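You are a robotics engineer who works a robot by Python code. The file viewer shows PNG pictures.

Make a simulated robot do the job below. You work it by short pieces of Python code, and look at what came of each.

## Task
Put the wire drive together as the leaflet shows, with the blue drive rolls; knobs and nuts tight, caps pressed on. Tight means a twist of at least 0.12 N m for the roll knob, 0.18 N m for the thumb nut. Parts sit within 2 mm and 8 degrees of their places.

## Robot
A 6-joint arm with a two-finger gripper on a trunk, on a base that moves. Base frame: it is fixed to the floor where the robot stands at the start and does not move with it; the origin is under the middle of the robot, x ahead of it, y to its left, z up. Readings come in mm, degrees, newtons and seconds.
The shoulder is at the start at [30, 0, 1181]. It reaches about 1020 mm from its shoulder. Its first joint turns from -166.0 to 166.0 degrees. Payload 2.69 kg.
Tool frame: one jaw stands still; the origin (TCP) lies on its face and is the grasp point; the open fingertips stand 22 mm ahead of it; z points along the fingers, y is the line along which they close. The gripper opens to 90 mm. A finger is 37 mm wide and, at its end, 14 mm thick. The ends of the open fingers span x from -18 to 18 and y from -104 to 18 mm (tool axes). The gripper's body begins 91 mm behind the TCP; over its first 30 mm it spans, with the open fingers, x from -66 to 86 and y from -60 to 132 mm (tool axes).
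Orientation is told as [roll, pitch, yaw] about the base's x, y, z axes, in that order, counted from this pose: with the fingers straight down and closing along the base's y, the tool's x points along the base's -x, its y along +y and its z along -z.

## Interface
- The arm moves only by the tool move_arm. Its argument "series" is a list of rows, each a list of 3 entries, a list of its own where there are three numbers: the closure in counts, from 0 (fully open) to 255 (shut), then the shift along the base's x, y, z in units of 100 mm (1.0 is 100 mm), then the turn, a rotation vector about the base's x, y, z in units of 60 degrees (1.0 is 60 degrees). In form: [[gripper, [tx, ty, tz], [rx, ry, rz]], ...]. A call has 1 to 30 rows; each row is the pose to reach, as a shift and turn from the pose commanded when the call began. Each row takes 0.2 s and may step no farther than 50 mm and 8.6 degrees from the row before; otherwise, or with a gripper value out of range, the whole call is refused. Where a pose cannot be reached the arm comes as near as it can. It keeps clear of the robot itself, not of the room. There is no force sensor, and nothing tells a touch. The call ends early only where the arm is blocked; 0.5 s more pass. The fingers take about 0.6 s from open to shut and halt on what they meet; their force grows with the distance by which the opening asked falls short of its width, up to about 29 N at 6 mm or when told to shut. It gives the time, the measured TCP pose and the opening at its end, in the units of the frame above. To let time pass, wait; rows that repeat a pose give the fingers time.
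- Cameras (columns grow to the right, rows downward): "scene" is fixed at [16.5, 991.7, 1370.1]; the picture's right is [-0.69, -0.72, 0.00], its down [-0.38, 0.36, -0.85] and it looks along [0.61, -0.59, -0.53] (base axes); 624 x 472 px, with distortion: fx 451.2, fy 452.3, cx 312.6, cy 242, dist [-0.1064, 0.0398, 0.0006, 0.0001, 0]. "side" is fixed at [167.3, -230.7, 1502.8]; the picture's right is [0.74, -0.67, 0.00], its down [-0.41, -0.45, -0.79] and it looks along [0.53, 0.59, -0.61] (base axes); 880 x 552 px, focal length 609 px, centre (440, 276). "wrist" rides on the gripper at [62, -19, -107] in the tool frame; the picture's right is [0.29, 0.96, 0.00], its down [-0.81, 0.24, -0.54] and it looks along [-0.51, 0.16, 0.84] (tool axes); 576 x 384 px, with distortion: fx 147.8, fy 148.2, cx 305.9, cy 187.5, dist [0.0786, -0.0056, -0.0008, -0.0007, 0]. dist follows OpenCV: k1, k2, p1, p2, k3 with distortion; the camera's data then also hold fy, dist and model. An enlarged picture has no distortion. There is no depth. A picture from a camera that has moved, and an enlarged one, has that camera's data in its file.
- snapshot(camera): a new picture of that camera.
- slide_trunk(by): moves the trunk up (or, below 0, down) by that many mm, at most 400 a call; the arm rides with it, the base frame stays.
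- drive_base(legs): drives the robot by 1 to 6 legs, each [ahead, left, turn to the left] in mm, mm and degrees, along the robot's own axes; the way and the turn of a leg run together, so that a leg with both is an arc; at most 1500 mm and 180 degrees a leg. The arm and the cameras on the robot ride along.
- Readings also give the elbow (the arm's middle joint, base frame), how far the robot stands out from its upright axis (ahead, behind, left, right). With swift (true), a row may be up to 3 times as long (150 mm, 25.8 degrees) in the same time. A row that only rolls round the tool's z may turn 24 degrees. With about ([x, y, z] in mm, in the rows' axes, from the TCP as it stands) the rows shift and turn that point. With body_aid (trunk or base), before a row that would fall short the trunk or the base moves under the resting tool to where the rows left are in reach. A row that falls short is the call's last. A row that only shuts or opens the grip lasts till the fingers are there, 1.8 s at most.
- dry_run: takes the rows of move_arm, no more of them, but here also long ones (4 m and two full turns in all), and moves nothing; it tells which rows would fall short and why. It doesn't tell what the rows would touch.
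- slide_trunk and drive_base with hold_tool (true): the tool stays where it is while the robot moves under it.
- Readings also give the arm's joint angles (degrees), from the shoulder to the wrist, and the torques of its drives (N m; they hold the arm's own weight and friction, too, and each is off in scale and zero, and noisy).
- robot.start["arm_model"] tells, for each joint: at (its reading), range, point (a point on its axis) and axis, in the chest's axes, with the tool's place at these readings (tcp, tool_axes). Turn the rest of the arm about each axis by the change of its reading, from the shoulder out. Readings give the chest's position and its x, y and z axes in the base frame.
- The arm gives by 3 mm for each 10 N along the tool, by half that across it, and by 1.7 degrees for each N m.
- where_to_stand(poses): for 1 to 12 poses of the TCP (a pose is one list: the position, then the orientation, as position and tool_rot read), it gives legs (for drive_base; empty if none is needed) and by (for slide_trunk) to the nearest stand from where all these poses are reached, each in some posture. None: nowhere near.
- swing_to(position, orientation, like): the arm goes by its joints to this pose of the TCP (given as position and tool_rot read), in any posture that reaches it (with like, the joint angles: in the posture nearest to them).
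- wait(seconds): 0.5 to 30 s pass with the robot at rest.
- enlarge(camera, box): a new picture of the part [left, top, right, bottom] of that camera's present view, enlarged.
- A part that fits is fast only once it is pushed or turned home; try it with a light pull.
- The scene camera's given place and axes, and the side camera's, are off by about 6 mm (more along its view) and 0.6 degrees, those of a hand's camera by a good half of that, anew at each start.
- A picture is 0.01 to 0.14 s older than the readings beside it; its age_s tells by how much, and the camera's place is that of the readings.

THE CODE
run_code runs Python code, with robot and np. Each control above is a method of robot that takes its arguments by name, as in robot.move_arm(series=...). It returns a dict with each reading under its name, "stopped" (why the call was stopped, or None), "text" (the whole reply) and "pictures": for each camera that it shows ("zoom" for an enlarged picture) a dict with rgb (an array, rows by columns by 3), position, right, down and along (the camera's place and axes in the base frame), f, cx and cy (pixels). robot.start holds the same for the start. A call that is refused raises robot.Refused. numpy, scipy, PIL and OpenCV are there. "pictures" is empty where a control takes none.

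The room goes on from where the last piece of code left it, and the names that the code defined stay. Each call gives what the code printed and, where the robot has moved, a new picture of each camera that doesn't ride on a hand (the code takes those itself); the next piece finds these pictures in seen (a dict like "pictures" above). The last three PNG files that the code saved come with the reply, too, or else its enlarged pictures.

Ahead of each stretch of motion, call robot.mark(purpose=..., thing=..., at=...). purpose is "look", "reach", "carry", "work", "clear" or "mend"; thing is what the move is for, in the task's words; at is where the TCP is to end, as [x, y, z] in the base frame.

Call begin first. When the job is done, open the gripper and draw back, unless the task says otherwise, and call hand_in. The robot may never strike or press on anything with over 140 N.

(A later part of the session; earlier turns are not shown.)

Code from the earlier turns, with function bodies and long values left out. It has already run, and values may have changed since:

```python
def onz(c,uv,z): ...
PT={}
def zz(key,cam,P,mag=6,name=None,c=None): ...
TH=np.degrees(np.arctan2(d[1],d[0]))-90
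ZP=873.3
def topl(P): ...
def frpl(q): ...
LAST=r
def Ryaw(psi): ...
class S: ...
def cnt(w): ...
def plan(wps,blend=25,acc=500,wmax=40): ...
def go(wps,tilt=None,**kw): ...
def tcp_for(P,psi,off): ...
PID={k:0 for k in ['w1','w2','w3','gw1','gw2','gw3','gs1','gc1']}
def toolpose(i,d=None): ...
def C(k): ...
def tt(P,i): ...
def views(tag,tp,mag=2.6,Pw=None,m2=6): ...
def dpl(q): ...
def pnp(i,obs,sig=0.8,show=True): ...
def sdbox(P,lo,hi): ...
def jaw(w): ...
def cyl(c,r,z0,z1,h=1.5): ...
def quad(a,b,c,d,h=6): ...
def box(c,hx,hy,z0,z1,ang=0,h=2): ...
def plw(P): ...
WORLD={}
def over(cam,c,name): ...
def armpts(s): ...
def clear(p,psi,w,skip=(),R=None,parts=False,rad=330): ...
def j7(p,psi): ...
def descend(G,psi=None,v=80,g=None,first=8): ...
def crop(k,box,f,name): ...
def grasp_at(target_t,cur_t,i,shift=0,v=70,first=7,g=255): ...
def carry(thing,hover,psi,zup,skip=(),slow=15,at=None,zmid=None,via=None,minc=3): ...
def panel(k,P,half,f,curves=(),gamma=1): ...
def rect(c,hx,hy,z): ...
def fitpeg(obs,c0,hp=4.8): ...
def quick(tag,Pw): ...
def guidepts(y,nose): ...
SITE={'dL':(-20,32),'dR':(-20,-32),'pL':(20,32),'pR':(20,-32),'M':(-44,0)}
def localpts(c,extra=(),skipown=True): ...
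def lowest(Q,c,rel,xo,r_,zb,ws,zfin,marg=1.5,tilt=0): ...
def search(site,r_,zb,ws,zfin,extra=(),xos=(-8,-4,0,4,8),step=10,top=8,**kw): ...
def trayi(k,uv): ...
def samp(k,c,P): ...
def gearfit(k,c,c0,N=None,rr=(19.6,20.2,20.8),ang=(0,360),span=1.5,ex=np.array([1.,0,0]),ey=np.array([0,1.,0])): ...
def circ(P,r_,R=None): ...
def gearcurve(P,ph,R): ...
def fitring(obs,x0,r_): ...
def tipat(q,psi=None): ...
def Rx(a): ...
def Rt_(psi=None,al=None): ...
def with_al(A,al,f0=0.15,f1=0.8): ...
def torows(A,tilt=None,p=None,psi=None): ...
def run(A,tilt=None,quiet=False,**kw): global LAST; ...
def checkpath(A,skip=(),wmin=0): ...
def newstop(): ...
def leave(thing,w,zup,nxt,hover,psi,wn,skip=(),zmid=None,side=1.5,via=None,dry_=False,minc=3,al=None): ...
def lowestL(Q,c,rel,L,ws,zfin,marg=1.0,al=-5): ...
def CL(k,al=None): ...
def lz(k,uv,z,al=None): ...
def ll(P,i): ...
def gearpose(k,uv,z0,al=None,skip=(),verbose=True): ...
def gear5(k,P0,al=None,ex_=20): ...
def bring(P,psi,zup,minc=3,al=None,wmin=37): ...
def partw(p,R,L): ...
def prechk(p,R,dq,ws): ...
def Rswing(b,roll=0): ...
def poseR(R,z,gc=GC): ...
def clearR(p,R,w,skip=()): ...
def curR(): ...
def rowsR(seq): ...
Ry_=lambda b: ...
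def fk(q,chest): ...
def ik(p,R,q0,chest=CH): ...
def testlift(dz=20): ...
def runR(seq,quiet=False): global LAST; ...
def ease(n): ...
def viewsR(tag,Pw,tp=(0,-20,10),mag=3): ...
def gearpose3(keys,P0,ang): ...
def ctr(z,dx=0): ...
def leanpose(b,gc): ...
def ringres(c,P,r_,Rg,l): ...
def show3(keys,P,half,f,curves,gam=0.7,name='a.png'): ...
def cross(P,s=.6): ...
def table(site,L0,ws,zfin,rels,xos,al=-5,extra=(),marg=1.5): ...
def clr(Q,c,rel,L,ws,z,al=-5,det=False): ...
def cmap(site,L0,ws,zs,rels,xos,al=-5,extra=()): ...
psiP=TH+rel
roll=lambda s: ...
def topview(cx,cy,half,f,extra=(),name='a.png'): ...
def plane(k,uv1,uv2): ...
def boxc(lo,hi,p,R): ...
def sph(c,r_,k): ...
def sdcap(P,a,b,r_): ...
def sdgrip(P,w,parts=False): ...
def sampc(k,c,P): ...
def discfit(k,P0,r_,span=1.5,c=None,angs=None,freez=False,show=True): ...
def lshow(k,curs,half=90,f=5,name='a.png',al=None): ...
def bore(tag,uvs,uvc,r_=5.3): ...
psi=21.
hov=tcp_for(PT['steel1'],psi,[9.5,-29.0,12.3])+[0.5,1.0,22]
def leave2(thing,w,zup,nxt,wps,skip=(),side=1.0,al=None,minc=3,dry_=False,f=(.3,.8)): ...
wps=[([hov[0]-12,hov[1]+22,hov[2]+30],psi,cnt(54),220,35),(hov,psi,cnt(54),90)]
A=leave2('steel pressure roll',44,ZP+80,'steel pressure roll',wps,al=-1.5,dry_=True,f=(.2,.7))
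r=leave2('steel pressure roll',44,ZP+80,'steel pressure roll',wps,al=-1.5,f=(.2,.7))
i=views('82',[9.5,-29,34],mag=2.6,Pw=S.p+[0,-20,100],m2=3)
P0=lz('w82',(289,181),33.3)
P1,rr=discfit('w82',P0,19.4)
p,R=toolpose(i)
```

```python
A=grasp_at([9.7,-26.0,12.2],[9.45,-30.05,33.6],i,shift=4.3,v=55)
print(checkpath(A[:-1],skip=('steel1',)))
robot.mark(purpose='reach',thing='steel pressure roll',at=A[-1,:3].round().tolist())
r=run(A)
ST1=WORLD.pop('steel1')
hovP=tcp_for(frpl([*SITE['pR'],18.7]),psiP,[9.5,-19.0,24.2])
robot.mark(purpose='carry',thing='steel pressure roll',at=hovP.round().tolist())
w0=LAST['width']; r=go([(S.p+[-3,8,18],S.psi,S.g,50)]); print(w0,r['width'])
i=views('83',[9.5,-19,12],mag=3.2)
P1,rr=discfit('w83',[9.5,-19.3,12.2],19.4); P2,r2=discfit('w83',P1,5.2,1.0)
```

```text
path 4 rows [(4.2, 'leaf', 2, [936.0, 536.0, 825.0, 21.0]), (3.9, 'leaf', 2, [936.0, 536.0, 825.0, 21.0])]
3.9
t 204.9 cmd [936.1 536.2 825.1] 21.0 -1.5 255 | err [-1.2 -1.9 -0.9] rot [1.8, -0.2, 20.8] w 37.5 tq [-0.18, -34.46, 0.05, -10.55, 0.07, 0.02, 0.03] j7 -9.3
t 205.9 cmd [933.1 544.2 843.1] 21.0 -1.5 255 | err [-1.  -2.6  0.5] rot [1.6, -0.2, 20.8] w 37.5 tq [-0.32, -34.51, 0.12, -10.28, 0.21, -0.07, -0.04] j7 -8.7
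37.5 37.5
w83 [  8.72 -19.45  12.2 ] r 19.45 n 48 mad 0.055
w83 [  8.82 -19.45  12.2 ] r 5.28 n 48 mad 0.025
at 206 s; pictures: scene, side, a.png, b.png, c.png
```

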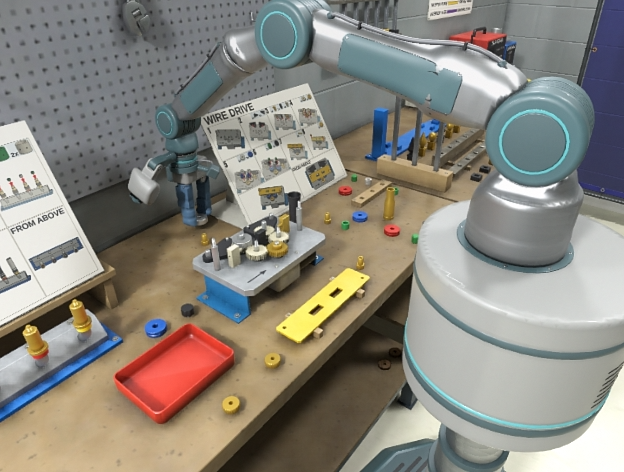

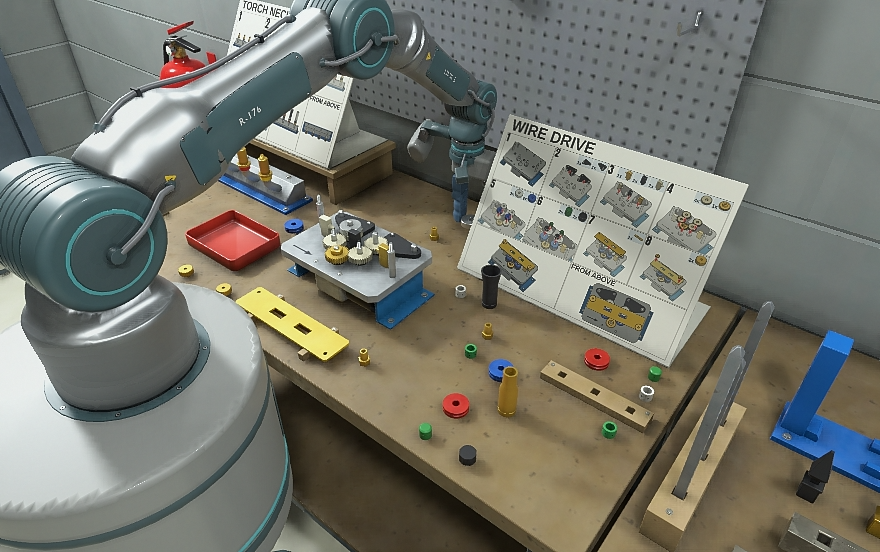

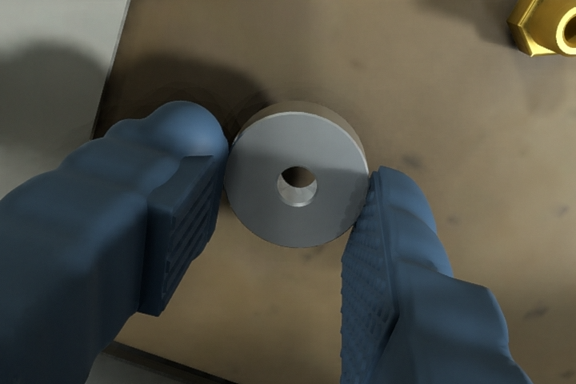

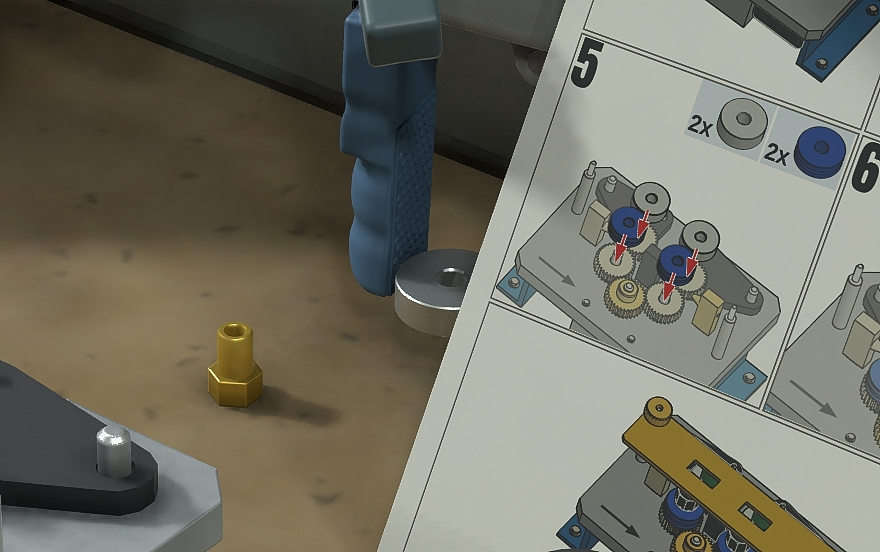

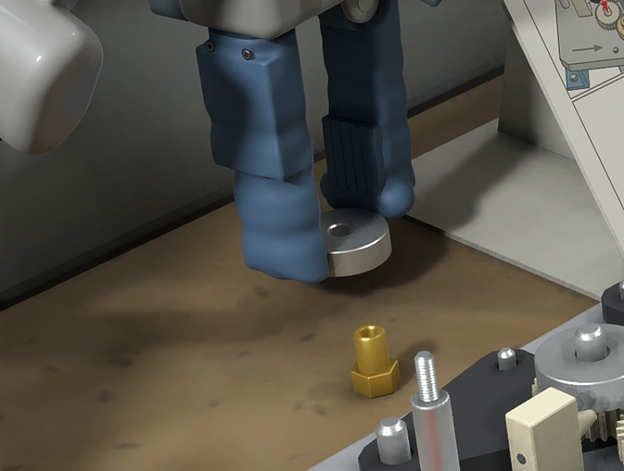

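```python
GL=np.array([8.8,-19.45,12.1]); GB=GL+[0,0,12]
Q,c=cmap('pR',(-19.45,24.1),[39,43],[18.7,25,32],[1,2,3,4,5],[8.3,8.8,9.3],al=-1.5)
hovP=tcp_for(frpl([*SITE['pR'],45.0]),psiP,GB)+[1.3,0.3,0]
A=plan([(S.p+[-12,18,35],S.psi,255,150,25),([hovP[0]+60,hovP[1]+8,ZP+90],psiP,255,240,30),([hovP[0],hovP[1],ZP+90],psiP,255,200,15),(hovP+[0,0,8],psiP,255,100,4),(hovP,psiP,255,40)])
assert checkpath(A,wmin=39)>5
r=run(A)
i=views('84',GL,mag=2.6)
P1,rr=discfit('w84',GL,19.4); P2,r2=discfit('w84',P1,5.2,1.0)
```

```text
pR xo [8.3, 8.8, 9.3]
1 [0.6, 1.1, 1.6]
2 [1.2, 1.7, 2.1]
3 [1.7, 2.1, 2.1]
4 [1.4, 1.8, 2.1]
5 [0.7, 1.2, 1.7]
path 10 rows [(8.5, 'gM', 0, [686.0, 530.0, 944.0, 12.0]), (16.2, 'leaf', 0, [932.0, 546.0, 847.0, 21.0])]
t 208.4 cmd [686.4 529.9 944.1] 12.4 -1.5 255 | err [-0.4 -1.6 -0.4] rot [1.5, 0.0, 12.3] w 37.5 tq [-0.23, -22.96, 0.16, -7.08, 0.13, -0.11, -0.04] j7 3.7
w84 [  8.85 -19.42  12.1 ] r 19.39 n 48 mad 0.096
w84 [  8.93 -19.51  12.1 ] r 5.28 n 48 mad 0.022
at 208 s; pictures: scene, side, a.png, b.png, c.png
```

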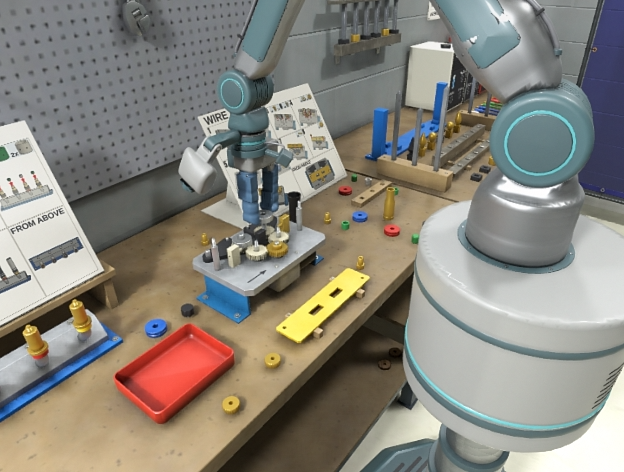

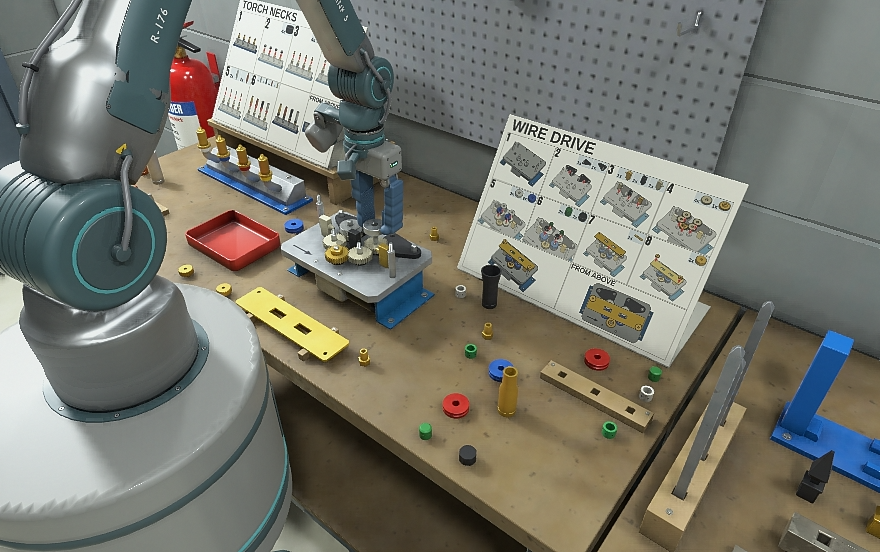

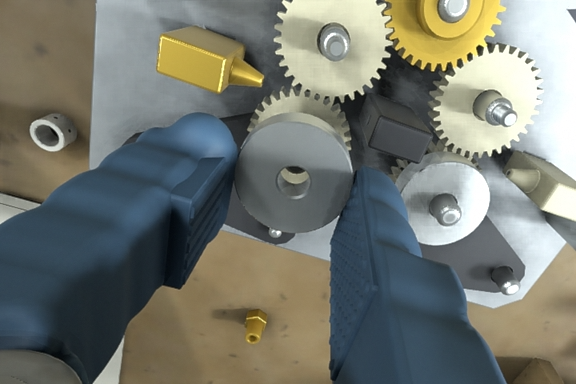

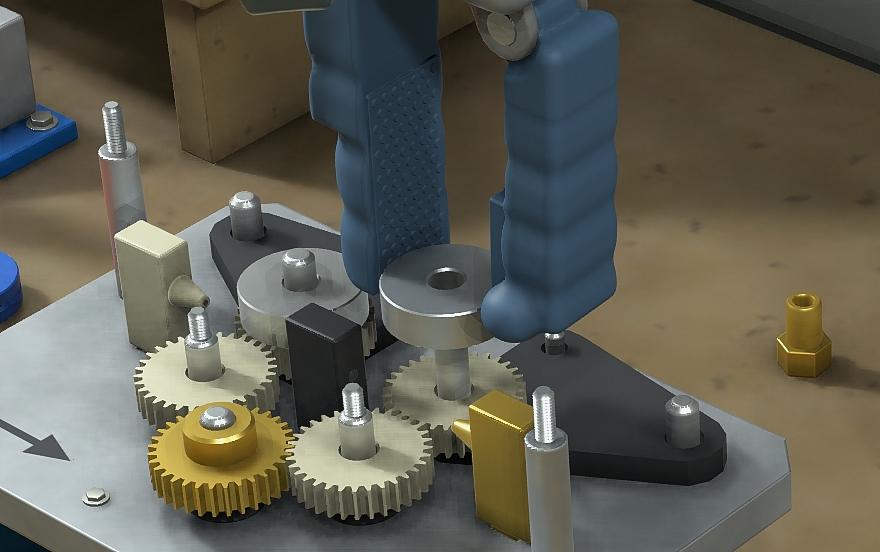

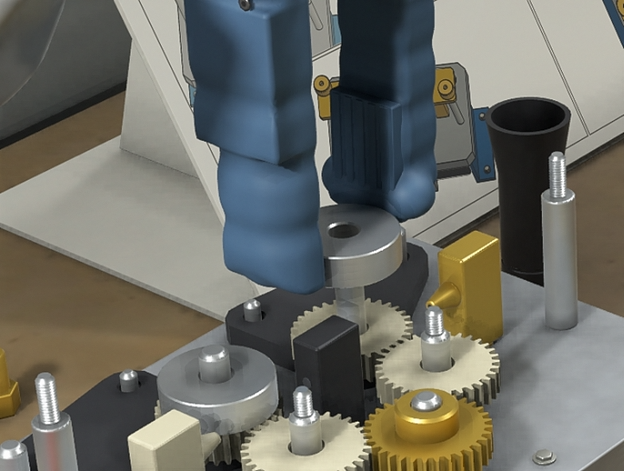

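```python
H=bore('84',(446.5,277.5),(343,230))
p,R=pnp(i,[('w84','pinL',(451,214)),('w84','shL',(510,120)),('w84','shR',(337,46)),('w84','shM',(452,5)),('w84','smR',(275,232)),('s84','C',(371,95))])
print(topl(partw(p,R,GL)), ll(H,i))
```

```text
bore [ 20.18 -32.23  57.32] [ 20.08 -32.11  57.05] [0. 0.]
pose-cmd [-1.32 -0.97  0.71] [1.52 0.43 0.  ] res [ 0.6  1.  -0.5 -1.8 -0.2  1.4  2.6 -1.   0.4 -0.2 -1.7  0. ]
[ 19.8578904  -32.64565889  57.70115142] [  8.55005887 -18.93088281  12.74822463]
at 208 s; pictures: none, as the robot has not moved
```

```python
prechk(p,R,[0.1,0.5,-(57.3-30.7)],[39,43,45])
G=S.p+dpl([0.0,0.45,-(57.3-45.5)])
robot.mark(purpose='carry',thing='steel pressure roll',at=np.round(G+[0,0,-15]).tolist())
tq0=LAST['joint torques'][1]
r=run(descend(G,v=30,first=2.5))
if r['joint torques'][1]-tq0<3 and abs(r['width']-37.5)<.4:
    r=go([(S.p+[0,0,-15.0],S.psi,255,35)])
i=views('85',GL)
```

```text
[(39, (2.3, 'gR', 2)), (43, (2.3, 'gM', 0)), (45, (2.3, 'gM', 0))]
t 209.4 cmd [686.3 530.4 932.3] 12.4 -1.5 255 | err [-1.4 -0.6 -0.1] rot [1.5, 0.0, 12.3] w 37.5 tq [-0.51, -23.68, 0.1, -6.68, 0.12, -0.11, 0.0] j7 3.6
t 210.3 cmd [686.3 530.4 917.3] 12.4 -1.5 255 | err [ 1.  -0.6  0.7] rot [1.5, 0.3, 12.1] w 37.5 tq [-0.65, -22.95, 0.16, -6.62, 0.18, -0.3, -0.04] j7 3.6
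at 210 s; pictures: scene, side, a.png, b.png, c.png
```

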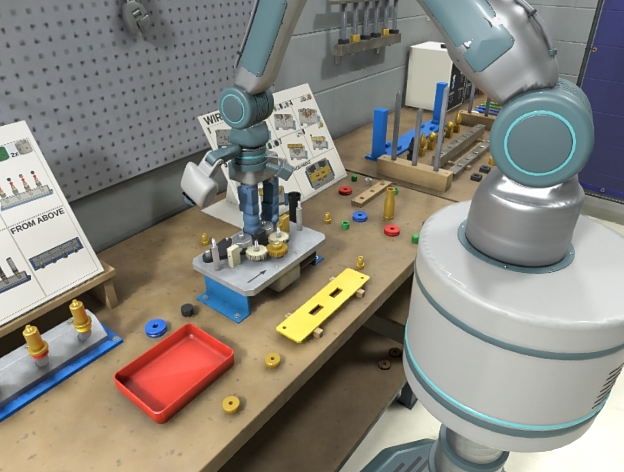

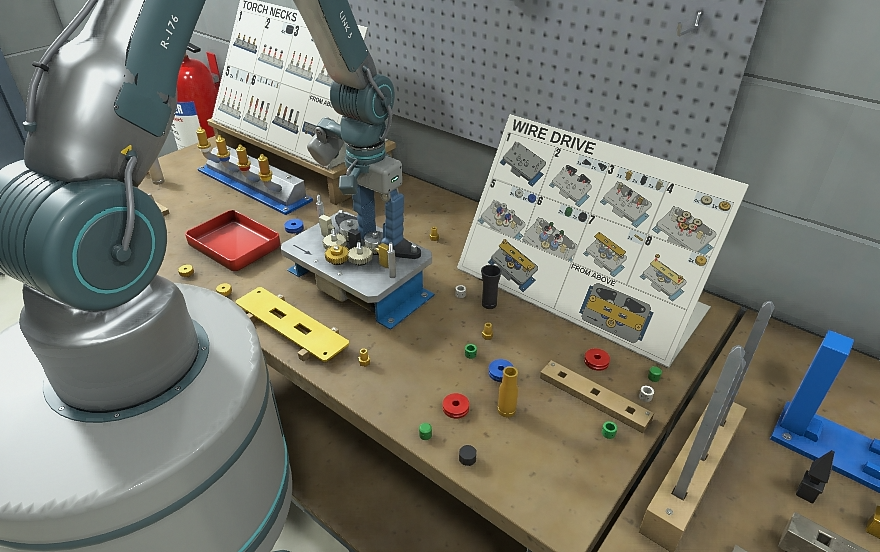

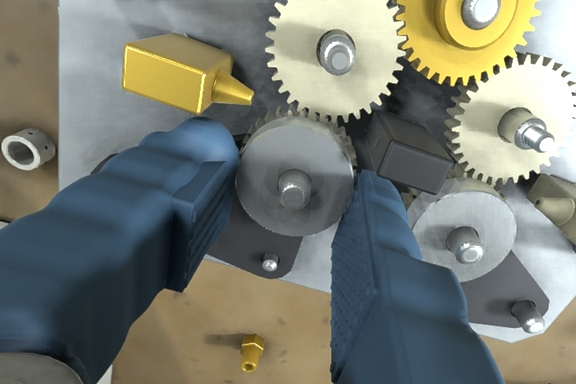

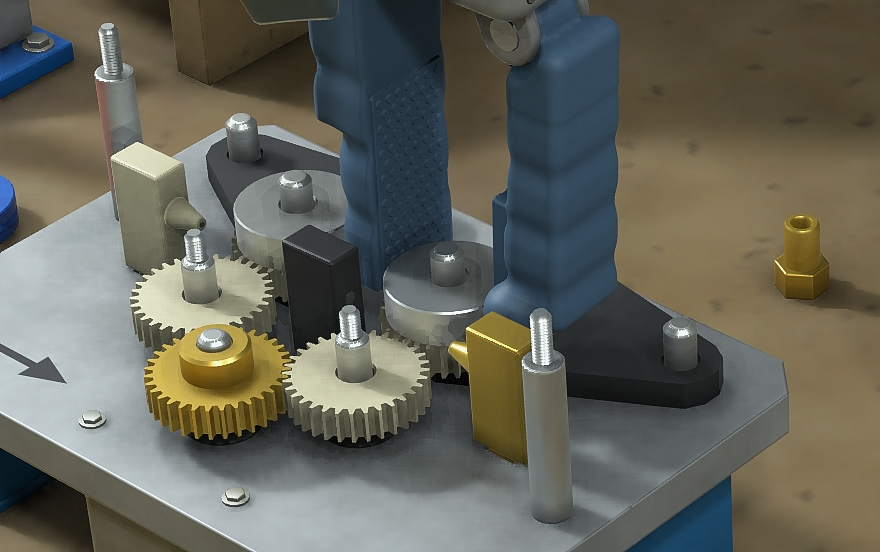

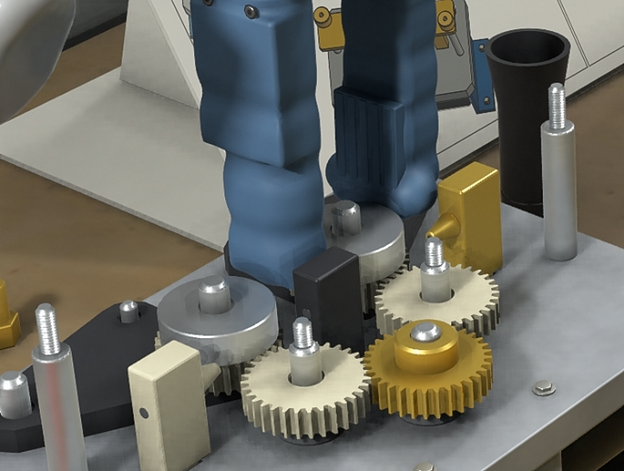

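```python
WORLD['on_rpR']=roll('pR')
import time
def search(site,al,ztop,extra=(),r_=19.5,th=12,zfin=18.7,rels=range(-180,180,5),xos=(-10,-8,-5,0,5,8,10),ws=(39,43),marg=1.5):
    c=np.array(SITE[site],float); Q=localpts(c,extra); Q=Q[Q[:,2]>17]; out=[]
    yc=-r_-ztop*np.tan(np.radians(al))
    for rel in rels:
        for xo in xos: out.append((round(lowestL(Q,c,rel,[xo,yc,ztop+th],ws,zfin,marg,al),1),rel,xo))
    out.sort(); return out
t0_=time.time()
for site,extra in (('dL',()),('dR',[roll('dL')]),('dR',()),('dL',[roll('dR')])):
    o=search(site,-5,15,extra,rels=list(range(-30,31,3))+list(range(150,211,3))+list(range(-135,-44,15))+list(range(45,136,15)),xos=(-10,-8,0,8,10)); print(site,len(extra),o[:12],round(time.time()-t0_))
```

```text
dL 0 [(26.9, 180, 10), (26.9, 183, 8), (26.9, 183, 10), (26.9, 186, 10), (27.7, -6, -10), (27.7, -3, -10), (27.7, -3, -8), (27.7, 0, -10), (30.6, -90, -10), (30.6, -90, -8), (30.6, -90, 0), (30.6, -27, -10)] 4
dR 1 [(26.9, -6, -10), (26.9, -3, -10), (26.9, -3, -8), (26.9, 0, -10), (27.7, 180, 10), (27.7, 183, 8), (27.7, 183, 10), (27.7, 186, 10), (30.6, -90, 0), (30.6, -90, 8), (30.6, -90, 10), (30.6, 201, 0)] 8
dR 0 [(26.9, -6, -10), (26.9, -3, -10), (26.9, -3, -8), (26.9, 0, -10), (27.7, 180, 10), (27.7, 183, 8), (27.7, 183, 10), (27.7, 186, 10), (30.6, -90, 0), (30.6, -90, 8), (30.6, -90, 10), (30.6, 201, 0)] 11
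dL 1 [(26.9, 180, 10), (26.9, 183, 8), (26.9, 183, 10), (26.9, 186, 10), (27.7, -6, -10), (27.7, -3, -10), (27.7, -3, -8), (27.7, 0, -10), (30.6, -90, -10), (30.6, -90, -8), (30.6, -90, 0), (30.6, -27, -10)] 15
at 210 s; pictures: none, as the robot has not moved
```

```python
for n,rng in [('blueR',range(-20,41,5)),('blueL',range(20,101,10))]:
    for ps in rng:
        Gp=tcp_for(PT[n],ps,[-9.3,-22.0,15]); print(n,ps,clear(Gp,ps,48,(n,),R=Rt_(ps,-5)),clear(Gp+[0,0,24],ps,48,(n,),R=Rt_(ps,-5)))
zz('bR','side',PT['blueR'],6,'b.png')
Q,c=cmap('dR',(-18.2,27),[39,43],[27.5,32],[-7,-5,-3,-1,1],[-8,-9,-10,-11],al=-5)
```

```text
blueR -20 [(0.7, 'noz', 1), (29.6, 'noz', 0)] [(0.8, 'noz', 1), (52.9, 'noz', 0)]
blueR -15 [(0.0, 'noz', 1), (28.9, 'noz', 0)] [(0.1, 'noz', 1), (52.5, 'noz', 0)]
blueR -10 [(0.7, 'noz', 1), (28.4, 'noz', 0)] [(0.8, 'noz', 1), (52.2, 'noz', 0)]
blueR -5 [(3.5, 'noz', 1), (28.2, 'noz', 0)] [(3.6, 'noz', 1), (52.1, 'noz', 0)]
blueR 0 [(7.6, 'noz', 1), (28.2, 'noz', 0)] [(7.6, 'noz', 1), (52.1, 'noz', 0)]
blueR 5 [(10.4, 'noz', 2), (28.6, 'noz', 0)] [(10.4, 'noz', 2), (52.3, 'noz', 0)]
blueR 10 [(10.7, 'gr1', 0), (29.5, 'noz', 0)] [(12.6, 'noz', 2), (52.8, 'noz', 0)]
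blueR 15 [(10.1, 'gr1', 0), (30.9, 'noz', 0)] [(15.2, 'noz', 2), (53.6, 'noz', 0)]
blueR 20 [(10.1, 'gr1', 0), (33.0, 'noz', 0)] [(18.2, 'noz', 2), (54.9, 'noz', 0)]
blueR 25 [(9.2, 'holder', 1), (35.0, 'noz', 0)] [(21.4, 'noz', 2), (56.4, 'noz', 0)]
blueR 30 [(6.7, 'holder', 1), (36.9, 'noz', 0)] [(23.2, 'gr1', 0), (57.8, 'noz', 0)]
blueR 35 [(6.9, 'holder', 1), (38.5, 'noz', 0)] [(24.3, 'gr1', 0), (59.0, 'noz', 0)]
blueR 40 [(7.0, 'holder', 1), (39.8, 'noz', 0)] [(25.2, 'holder', 2), (60.1, 'noz', 0)]
blueL 20 [(-2.2, 'knobB', 1), (-10.9, 'torch', 1)] [(5.4, 'torch', 0), (9.0, 'torch', 1)]
blueL 30 [(-1.4, 'knobB', 1), (4.4, 'torch', 1)] [(5.7, 'torch', 0), (17.7, 'torch', 1)]
blueL 40 [(4.4, 'knobB', 2), (22.9, 'torch', 1)] [(7.1, 'torch', 0), (32.0, 'torch', 1)]
blueL 50 [(9.1, 'knobB', 2), (42.0, 'torch', 1)] [(11.5, 'torch', 0), (44.4, 'torch', 0)]
blueL 60 [(14.2, 'tray', 0), (44.1, 'pins', 3)] [(18.5, 'tray', 0), (49.7, 'pins', 3)]
blueL 70 [(14.1, 'tray', 0), (38.0, 'pins', 3)] [(18.7, 'tray', 0), (43.9, 'pins', 3)]
blueL 80 [(15.5, 'tray', 0), (36.6, 'pins', 3)] [(20.1, 'tray', 0), (42.6, 'pins', 3)]
blueL 90 [(18.4, 'tray', 0), (40.0, 'pins', 3)] [(22.6, 'tray', 0), (45.8, 'pins', 3)]
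blueL 100 [(22.2, 'tray', 0), (47.6, 'pins', 3)] [(26.0, 'tray', 0), (53.1, 'pins', 3)]
dR xo [-8, -9, -10, -11]
-7 [-0.4, 0.6, 1.6, 2.2]
-5 [0.8, 1.7, 2.3, 2.3]
-3 [1.7, 2.4, 2.4, 2.4]
-1 [0.7, 1.7, 2.4, 2.4]
1 [-0.5, 0.5, 1.5, 2.4]
at 210 s; pictures: b.png
```

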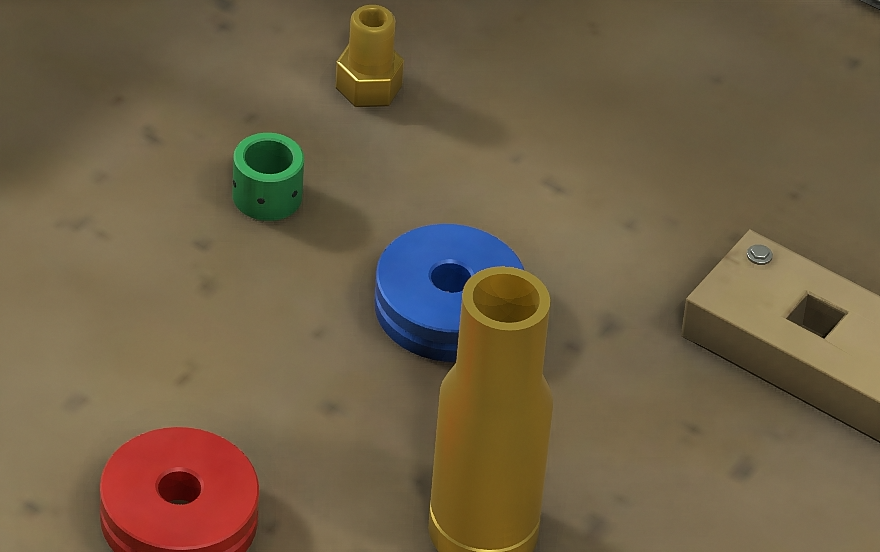

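```python
psi=17.
hov=tcp_for(PT['blueR'],psi,[-9.3,-22.0,15])+[1.2,1.5,24]
WORLD.pop('on_rpR')
r=leave('steel pressure roll',44,ZP+102,'blue drive roll',hov,psi,48,zmid=ZP+75,side=1.0,al=-5,minc=1.2)
WORLD['on_rpR']=roll('pR')
i=views('86',[-9.3,-22,39],mag=3.2)
P0=lz('w86',(290,186),39.); print(P0)
```

```text
path 13 rows [(3.7, 'gM', 0, [686.0, 531.0, 922.0, 12.0]), (54.5, 'noz', 0, [670.0, 220.0, 851.0, 17.0])]
t 214.9 cmd [670.2 220.2 850.8] 17.0 -5.0 119 | err [-0.1 -1.7 -2. ] rot [5.1, 0.1, 17.0] w 47.5 tq [-0.93, -24.38, -0.04, -4.65, 0.18, 0.04, -0.05] j7 -48.3
[-11.80785688 -23.84182314  39.        ]
at 215 s; pictures: scene, side, a.png, b.png, c.png
```

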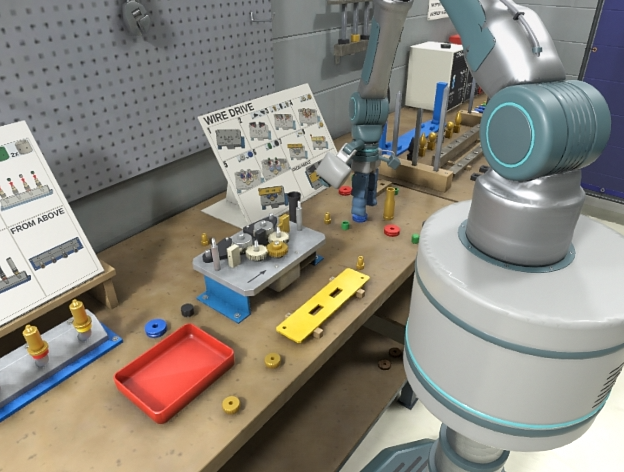

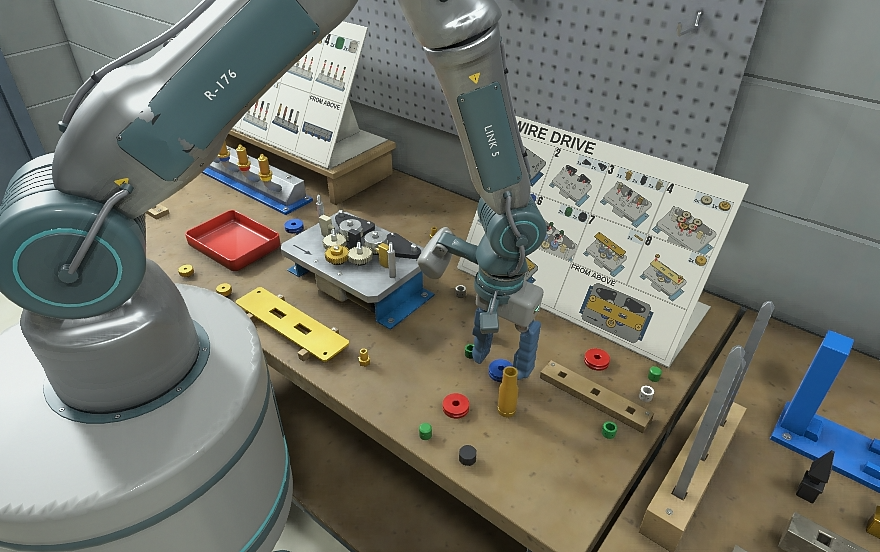

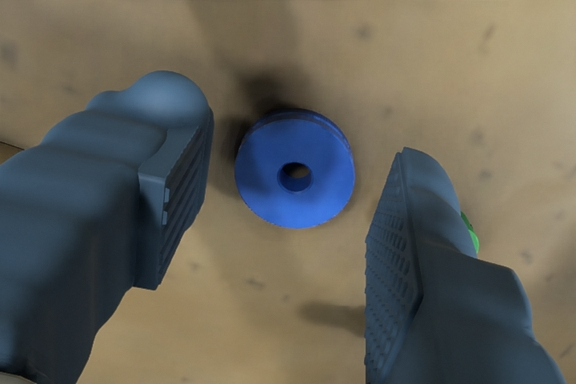

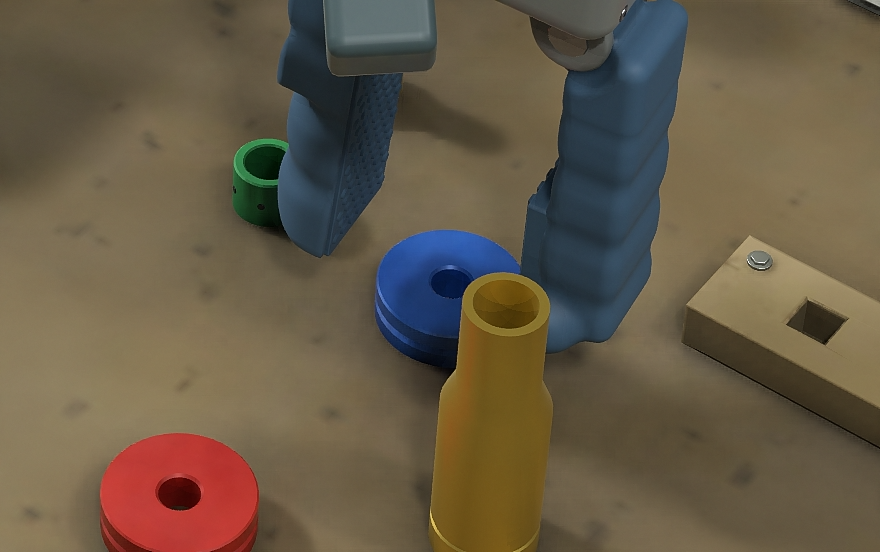

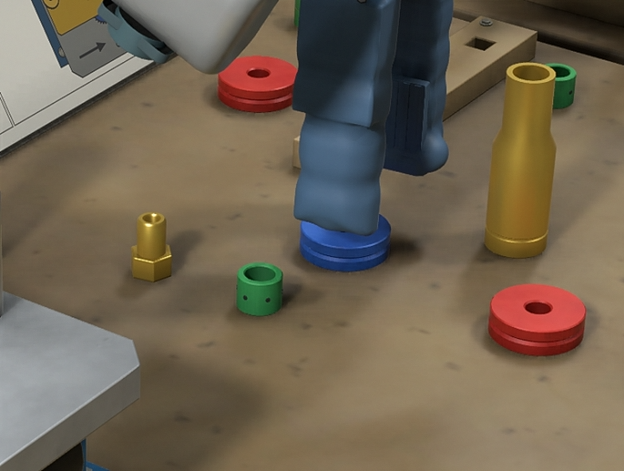

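```python
P0=lz('w86',(295,177),38.); print(P0)
P1,rr=discfit('w86',P0,19.4); P2,r2=discfit('w86',P1,5.2,1.0)
print(ll(PT['blueR'],i))
p,R=pnp(i,[('s86','A',(325,256)),('c86','A',(377,232)),('c86','B',(296,220)),('w86','blueR',(295,177))])
print(ll(PT['blueR'],i))
lshow('w86',[(circ(P1,rr),(255,0,0)),(circ(P2,r2),(0,255,0)),(circ(P1+[0,0,12],19.5),(0,255,255))],half=80)
```

```text
[ -7.72830128 -23.01543142  38.        ]
w86 [ -7.72 -23.    38.  ] r 19.4 n 48 mad 0.03
w86 [ -7.63 -23.04  38.  ] r 5.22 n 48 mad 0.024
[ -8.36150838 -21.57087354  36.95851395]
pose-cmd [ 0.24  0.32 -2.03] [4.82 1.61 0.06] res [ 0.3  0.6 -6.8  0.   9.6 -4.3 -1.1  0.4]
[ -7.45300233 -23.38344457  36.91853856]
at 215 s; pictures: a.png
```

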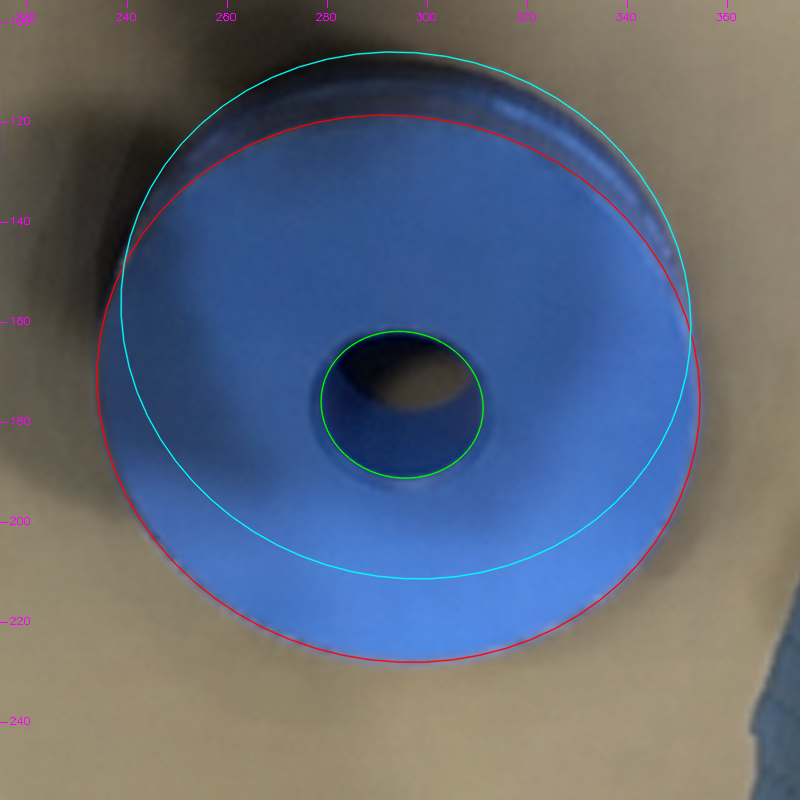

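```python
A=grasp_at([-8.8,-22.0,14.7],[-7.65,-23.0,37.8],i,shift=3.2,v=60)
robot.mark(purpose='reach',thing='blue drive roll',at=A[-1,:3].round().tolist())
r=run(A)
WORLD.pop('blueR')
psiD=TH-3.2
hovP=tcp_for(frpl([*SITE['dR'],26.5]),psiD,[-9,-18.3,26.7])
robot.mark(purpose='carry',thing='blue drive roll',at=hovP.round().tolist())
testlift(20)
i=views('87',[-9,-18.3,14.5],mag=3.2)
P1,rr=discfit('w87',[-9,-18.3,14.5],19.4); P2,r2=discfit('w87',P1,5.2,1.0);P3,_=discfit('w87',P1,19.4,freez=True)
```

```text
t 217.1 cmd [670.3 215.8 827.7] 17.0 -5.0 255 | err [-1.8 -0.9 -0.9] rot [5.4, 0.1, 17.1] w 37.5 tq [-0.4, -24.75, 0.08, -4.8, -0.02, -0.14, 0.06] j7 -50.2
t 218.1 cmd [670.3 215.8 847.7] 17.0 -5.0 255 | err [-0.5 -1.5  0.3] rot [5.5, 0.2, 17.0] w 37.5 tq [-0.46, -24.88, 0.07, -5.39, 0.0, 0.18, 0.03] j7 -49.0
w87 [ -8.69 -18.48  14.5 ] r 19.18 n 48 mad 0.056
w87 [ -8.55 -18.53  14.5 ] r 5.18 n 48 mad 0.06
w87 [ -9.47 -18.33  15.87] r 19.4 n 48 mad 0.059
at 218 s; pictures: scene, side, a.png, b.png, c.png
```

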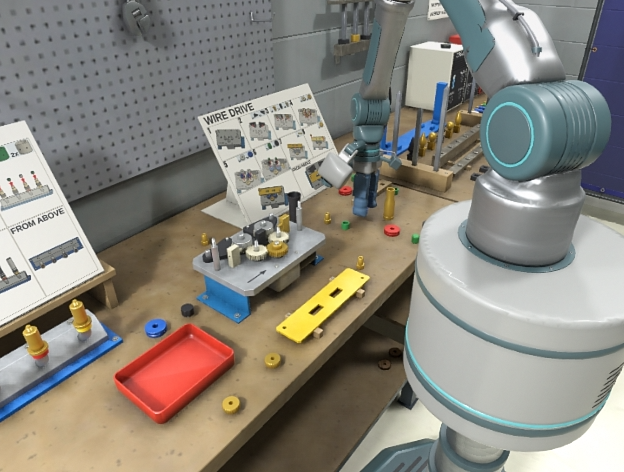

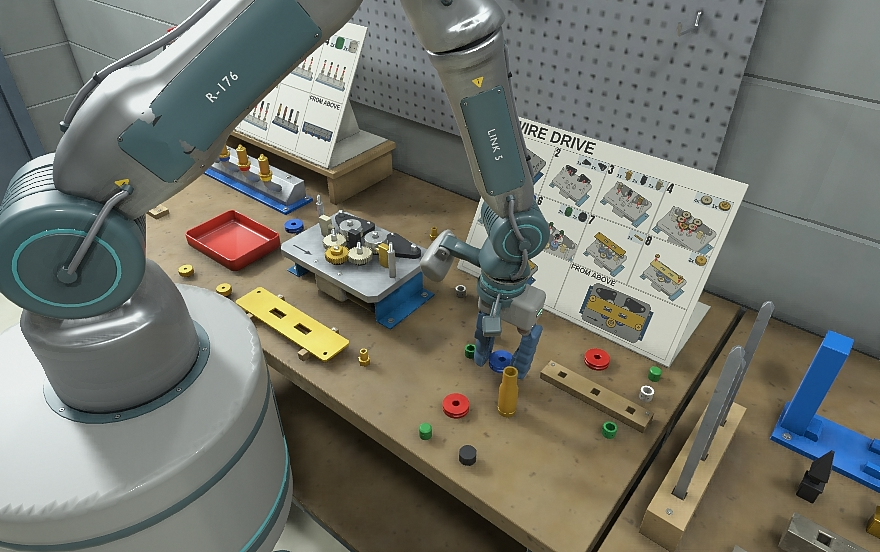

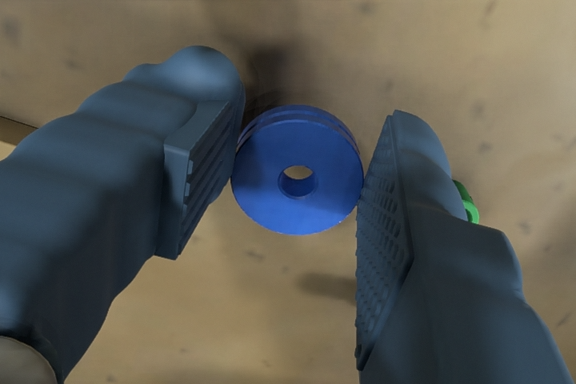

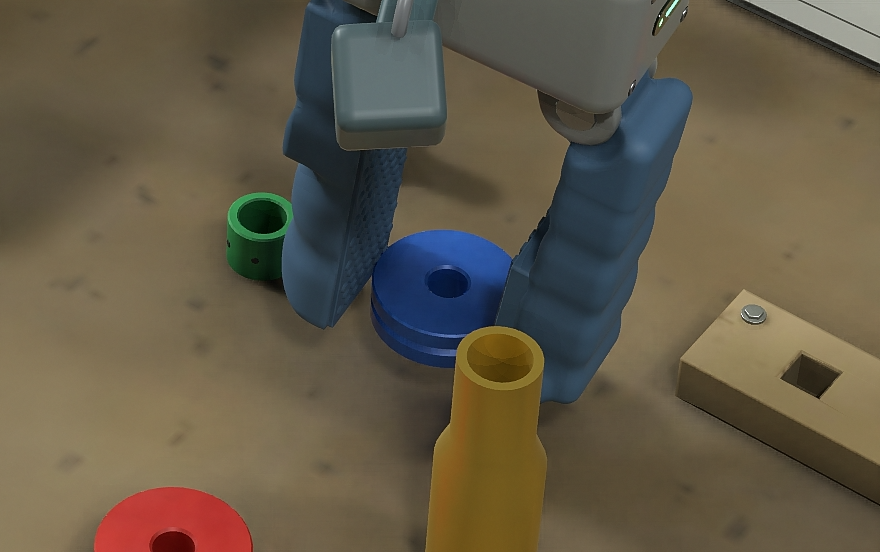

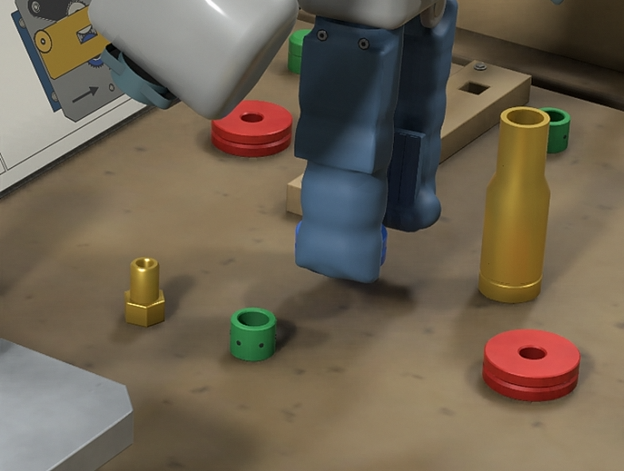

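```python
GL=np.array([-9.1,-18.4,15.3]); GB=GL+[0,0,12]
hovP=tcp_for(frpl([*SITE['dR'],44.0]),psiD,GB)+[1.2,0.0,0]
r=bring(hovP,psiD,ZP+106,wmin=39)
i=views('88',GL,mag=2.6)
P1,rr=discfit('w88',GL,19.3); P2,r2=discfit('w88',P1,5.2,1.0)
```

```text
path 13 rows [(9.9, 'gM', 0, [631.0, 520.0, 946.0, 6.0]), (56.0, 'noz', 0, [670.0, 216.0, 852.0, 17.0])]
t 221.9 cmd [631.4 519.7 946.3] 6.0 -5.0 255 | err [-0.1 -2.8 -0.2] rot [5.3, 0.2, 6.0] w 37.5 tq [-0.14, -20.22, 0.14, -6.09, 0.15, -0.11, -0.01] j7 -0.8
w88 [ -9.24 -18.48  15.3 ] r 19.27 n 48 mad 0.096
w88 [ -9.09 -18.53  15.3 ] r 5.29 n 48 mad 0.061
at 222 s; pictures: scene, side, a.png, b.png, c.png
```

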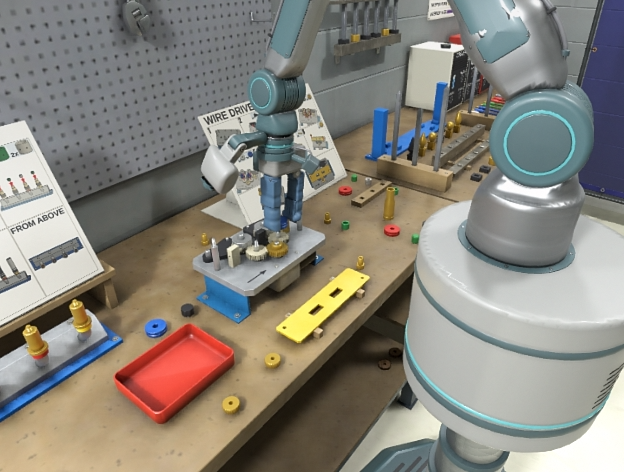

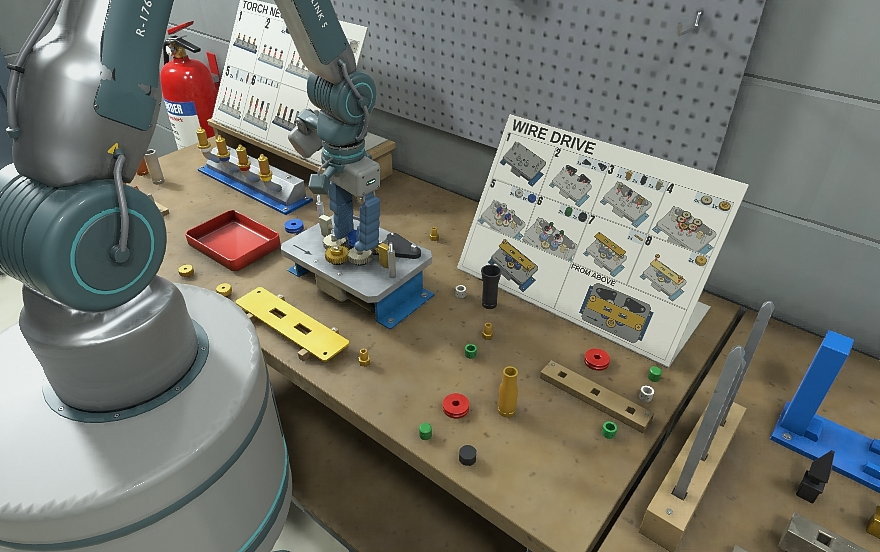

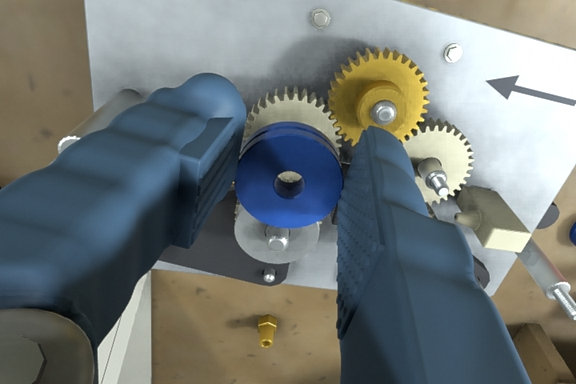

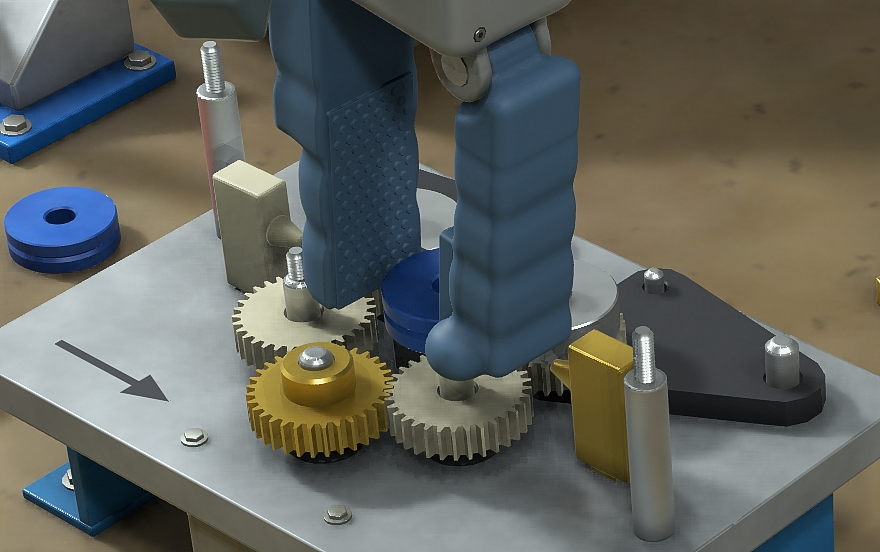

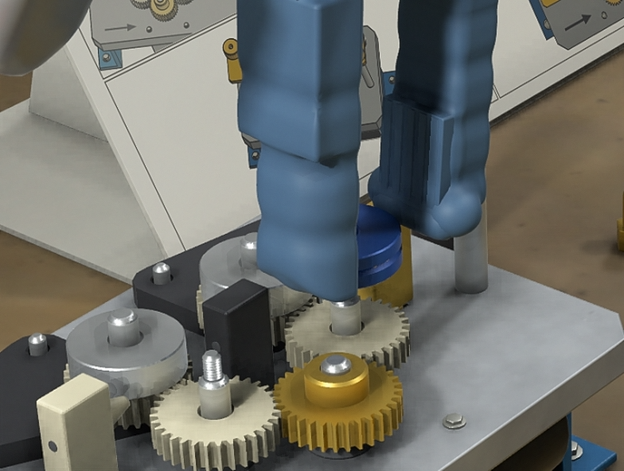

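```python
p,R=pnp(i,[('w88','scr2',(320,18)),('w88','scr1',(453,52)),('w88','arrow',(485,81)),('w88','shM',(385,114)),('w88','shL',(443,192)),('w88','pinR',(278,243)),('w88','smR',(269,277)),('s88','A',(334,308)),('s88','C',(328,112))])
GL=np.array([-9.3,-18.45,15.5]);GB=GL+[0,0,12]
Pg=partw(p,R,GL); print(topl(Pg), topl(PT['shR']))
cur=[(circ(Pg,19.5),(255,0,0)),(circ(Pg-[0,0,12],19.5),(255,255,0)),(circ(Pg,5.3),(0,255,0))]
show3(['s88'],Pg,[130],[3.5],cur,name='b.png'); show3(['c88'],Pg,[100],[4.5],cur,name='c.png')
```

```text
pose-cmd [-1.37 -1.36  0.61] [5.19 0.74 0.13] res [ 0.1  0.3  0.1  1.  -0.1 -0.6 -1.3  0.4 -0.3 -1.2 -1.   0.9  0.4  1.2
  3.  -0.6  0.8  0.4]
[-20.18465039 -33.28724171  56.30387478] [-20.09693039 -31.88084287  39.94145955]
at 222 s; pictures: b.png, c.png
```

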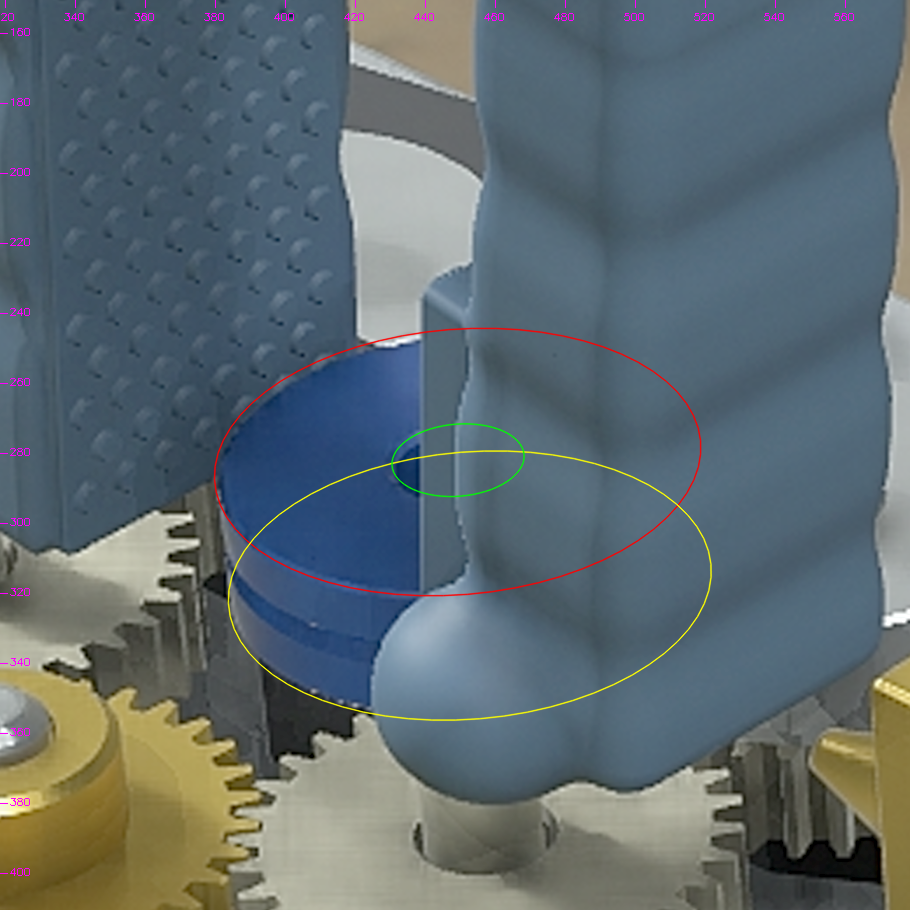

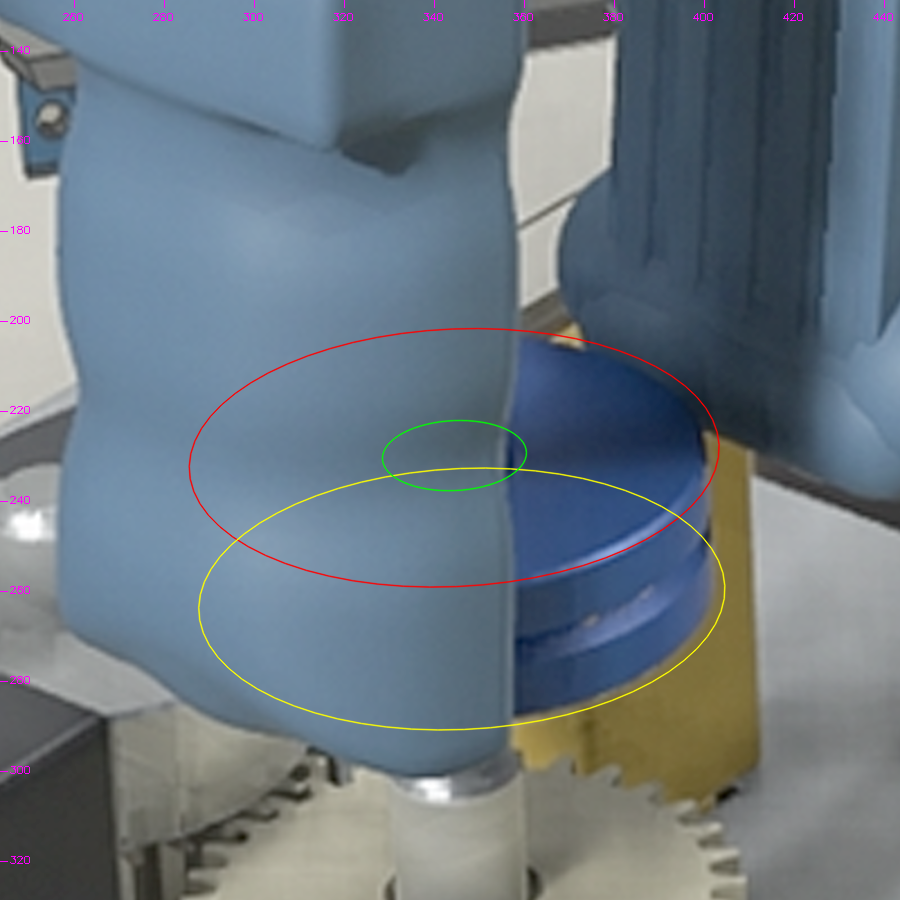

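```python
prechk(p,R,[0.0,1.3,-17.8],[39,43,45])
G=S.p+dpl([-0.2,1.2,-17.9])
robot.mark(purpose='carry',thing='blue drive roll',at=np.round(G).tolist())
r=run(descend(G,v=28,first=3))
i=views('89',GL)
P1,rr=discfit('w89',GL,19.3)
```

```text
[(39, (2.0, 'pins', 0)), (43, (2.0, 'pins', 0)), (45, (2.0, 'pins', 0))]
t 223.1 cmd [631.  520.8 928.4] 6.0 -5.0 255 | err [-1.5 -1.5 -0.7] rot [5.3, 0.3, 6.0] w 37.5 tq [-0.77, -21.77, 0.25, -5.62, 0.17, -0.07, -0.04] j7 -2.3
w89 [ -9.22 -18.38  15.5 ] r 19.17 n 48 mad 0.089
at 223 s; pictures: scene, side, a.png, b.png, c.png
```

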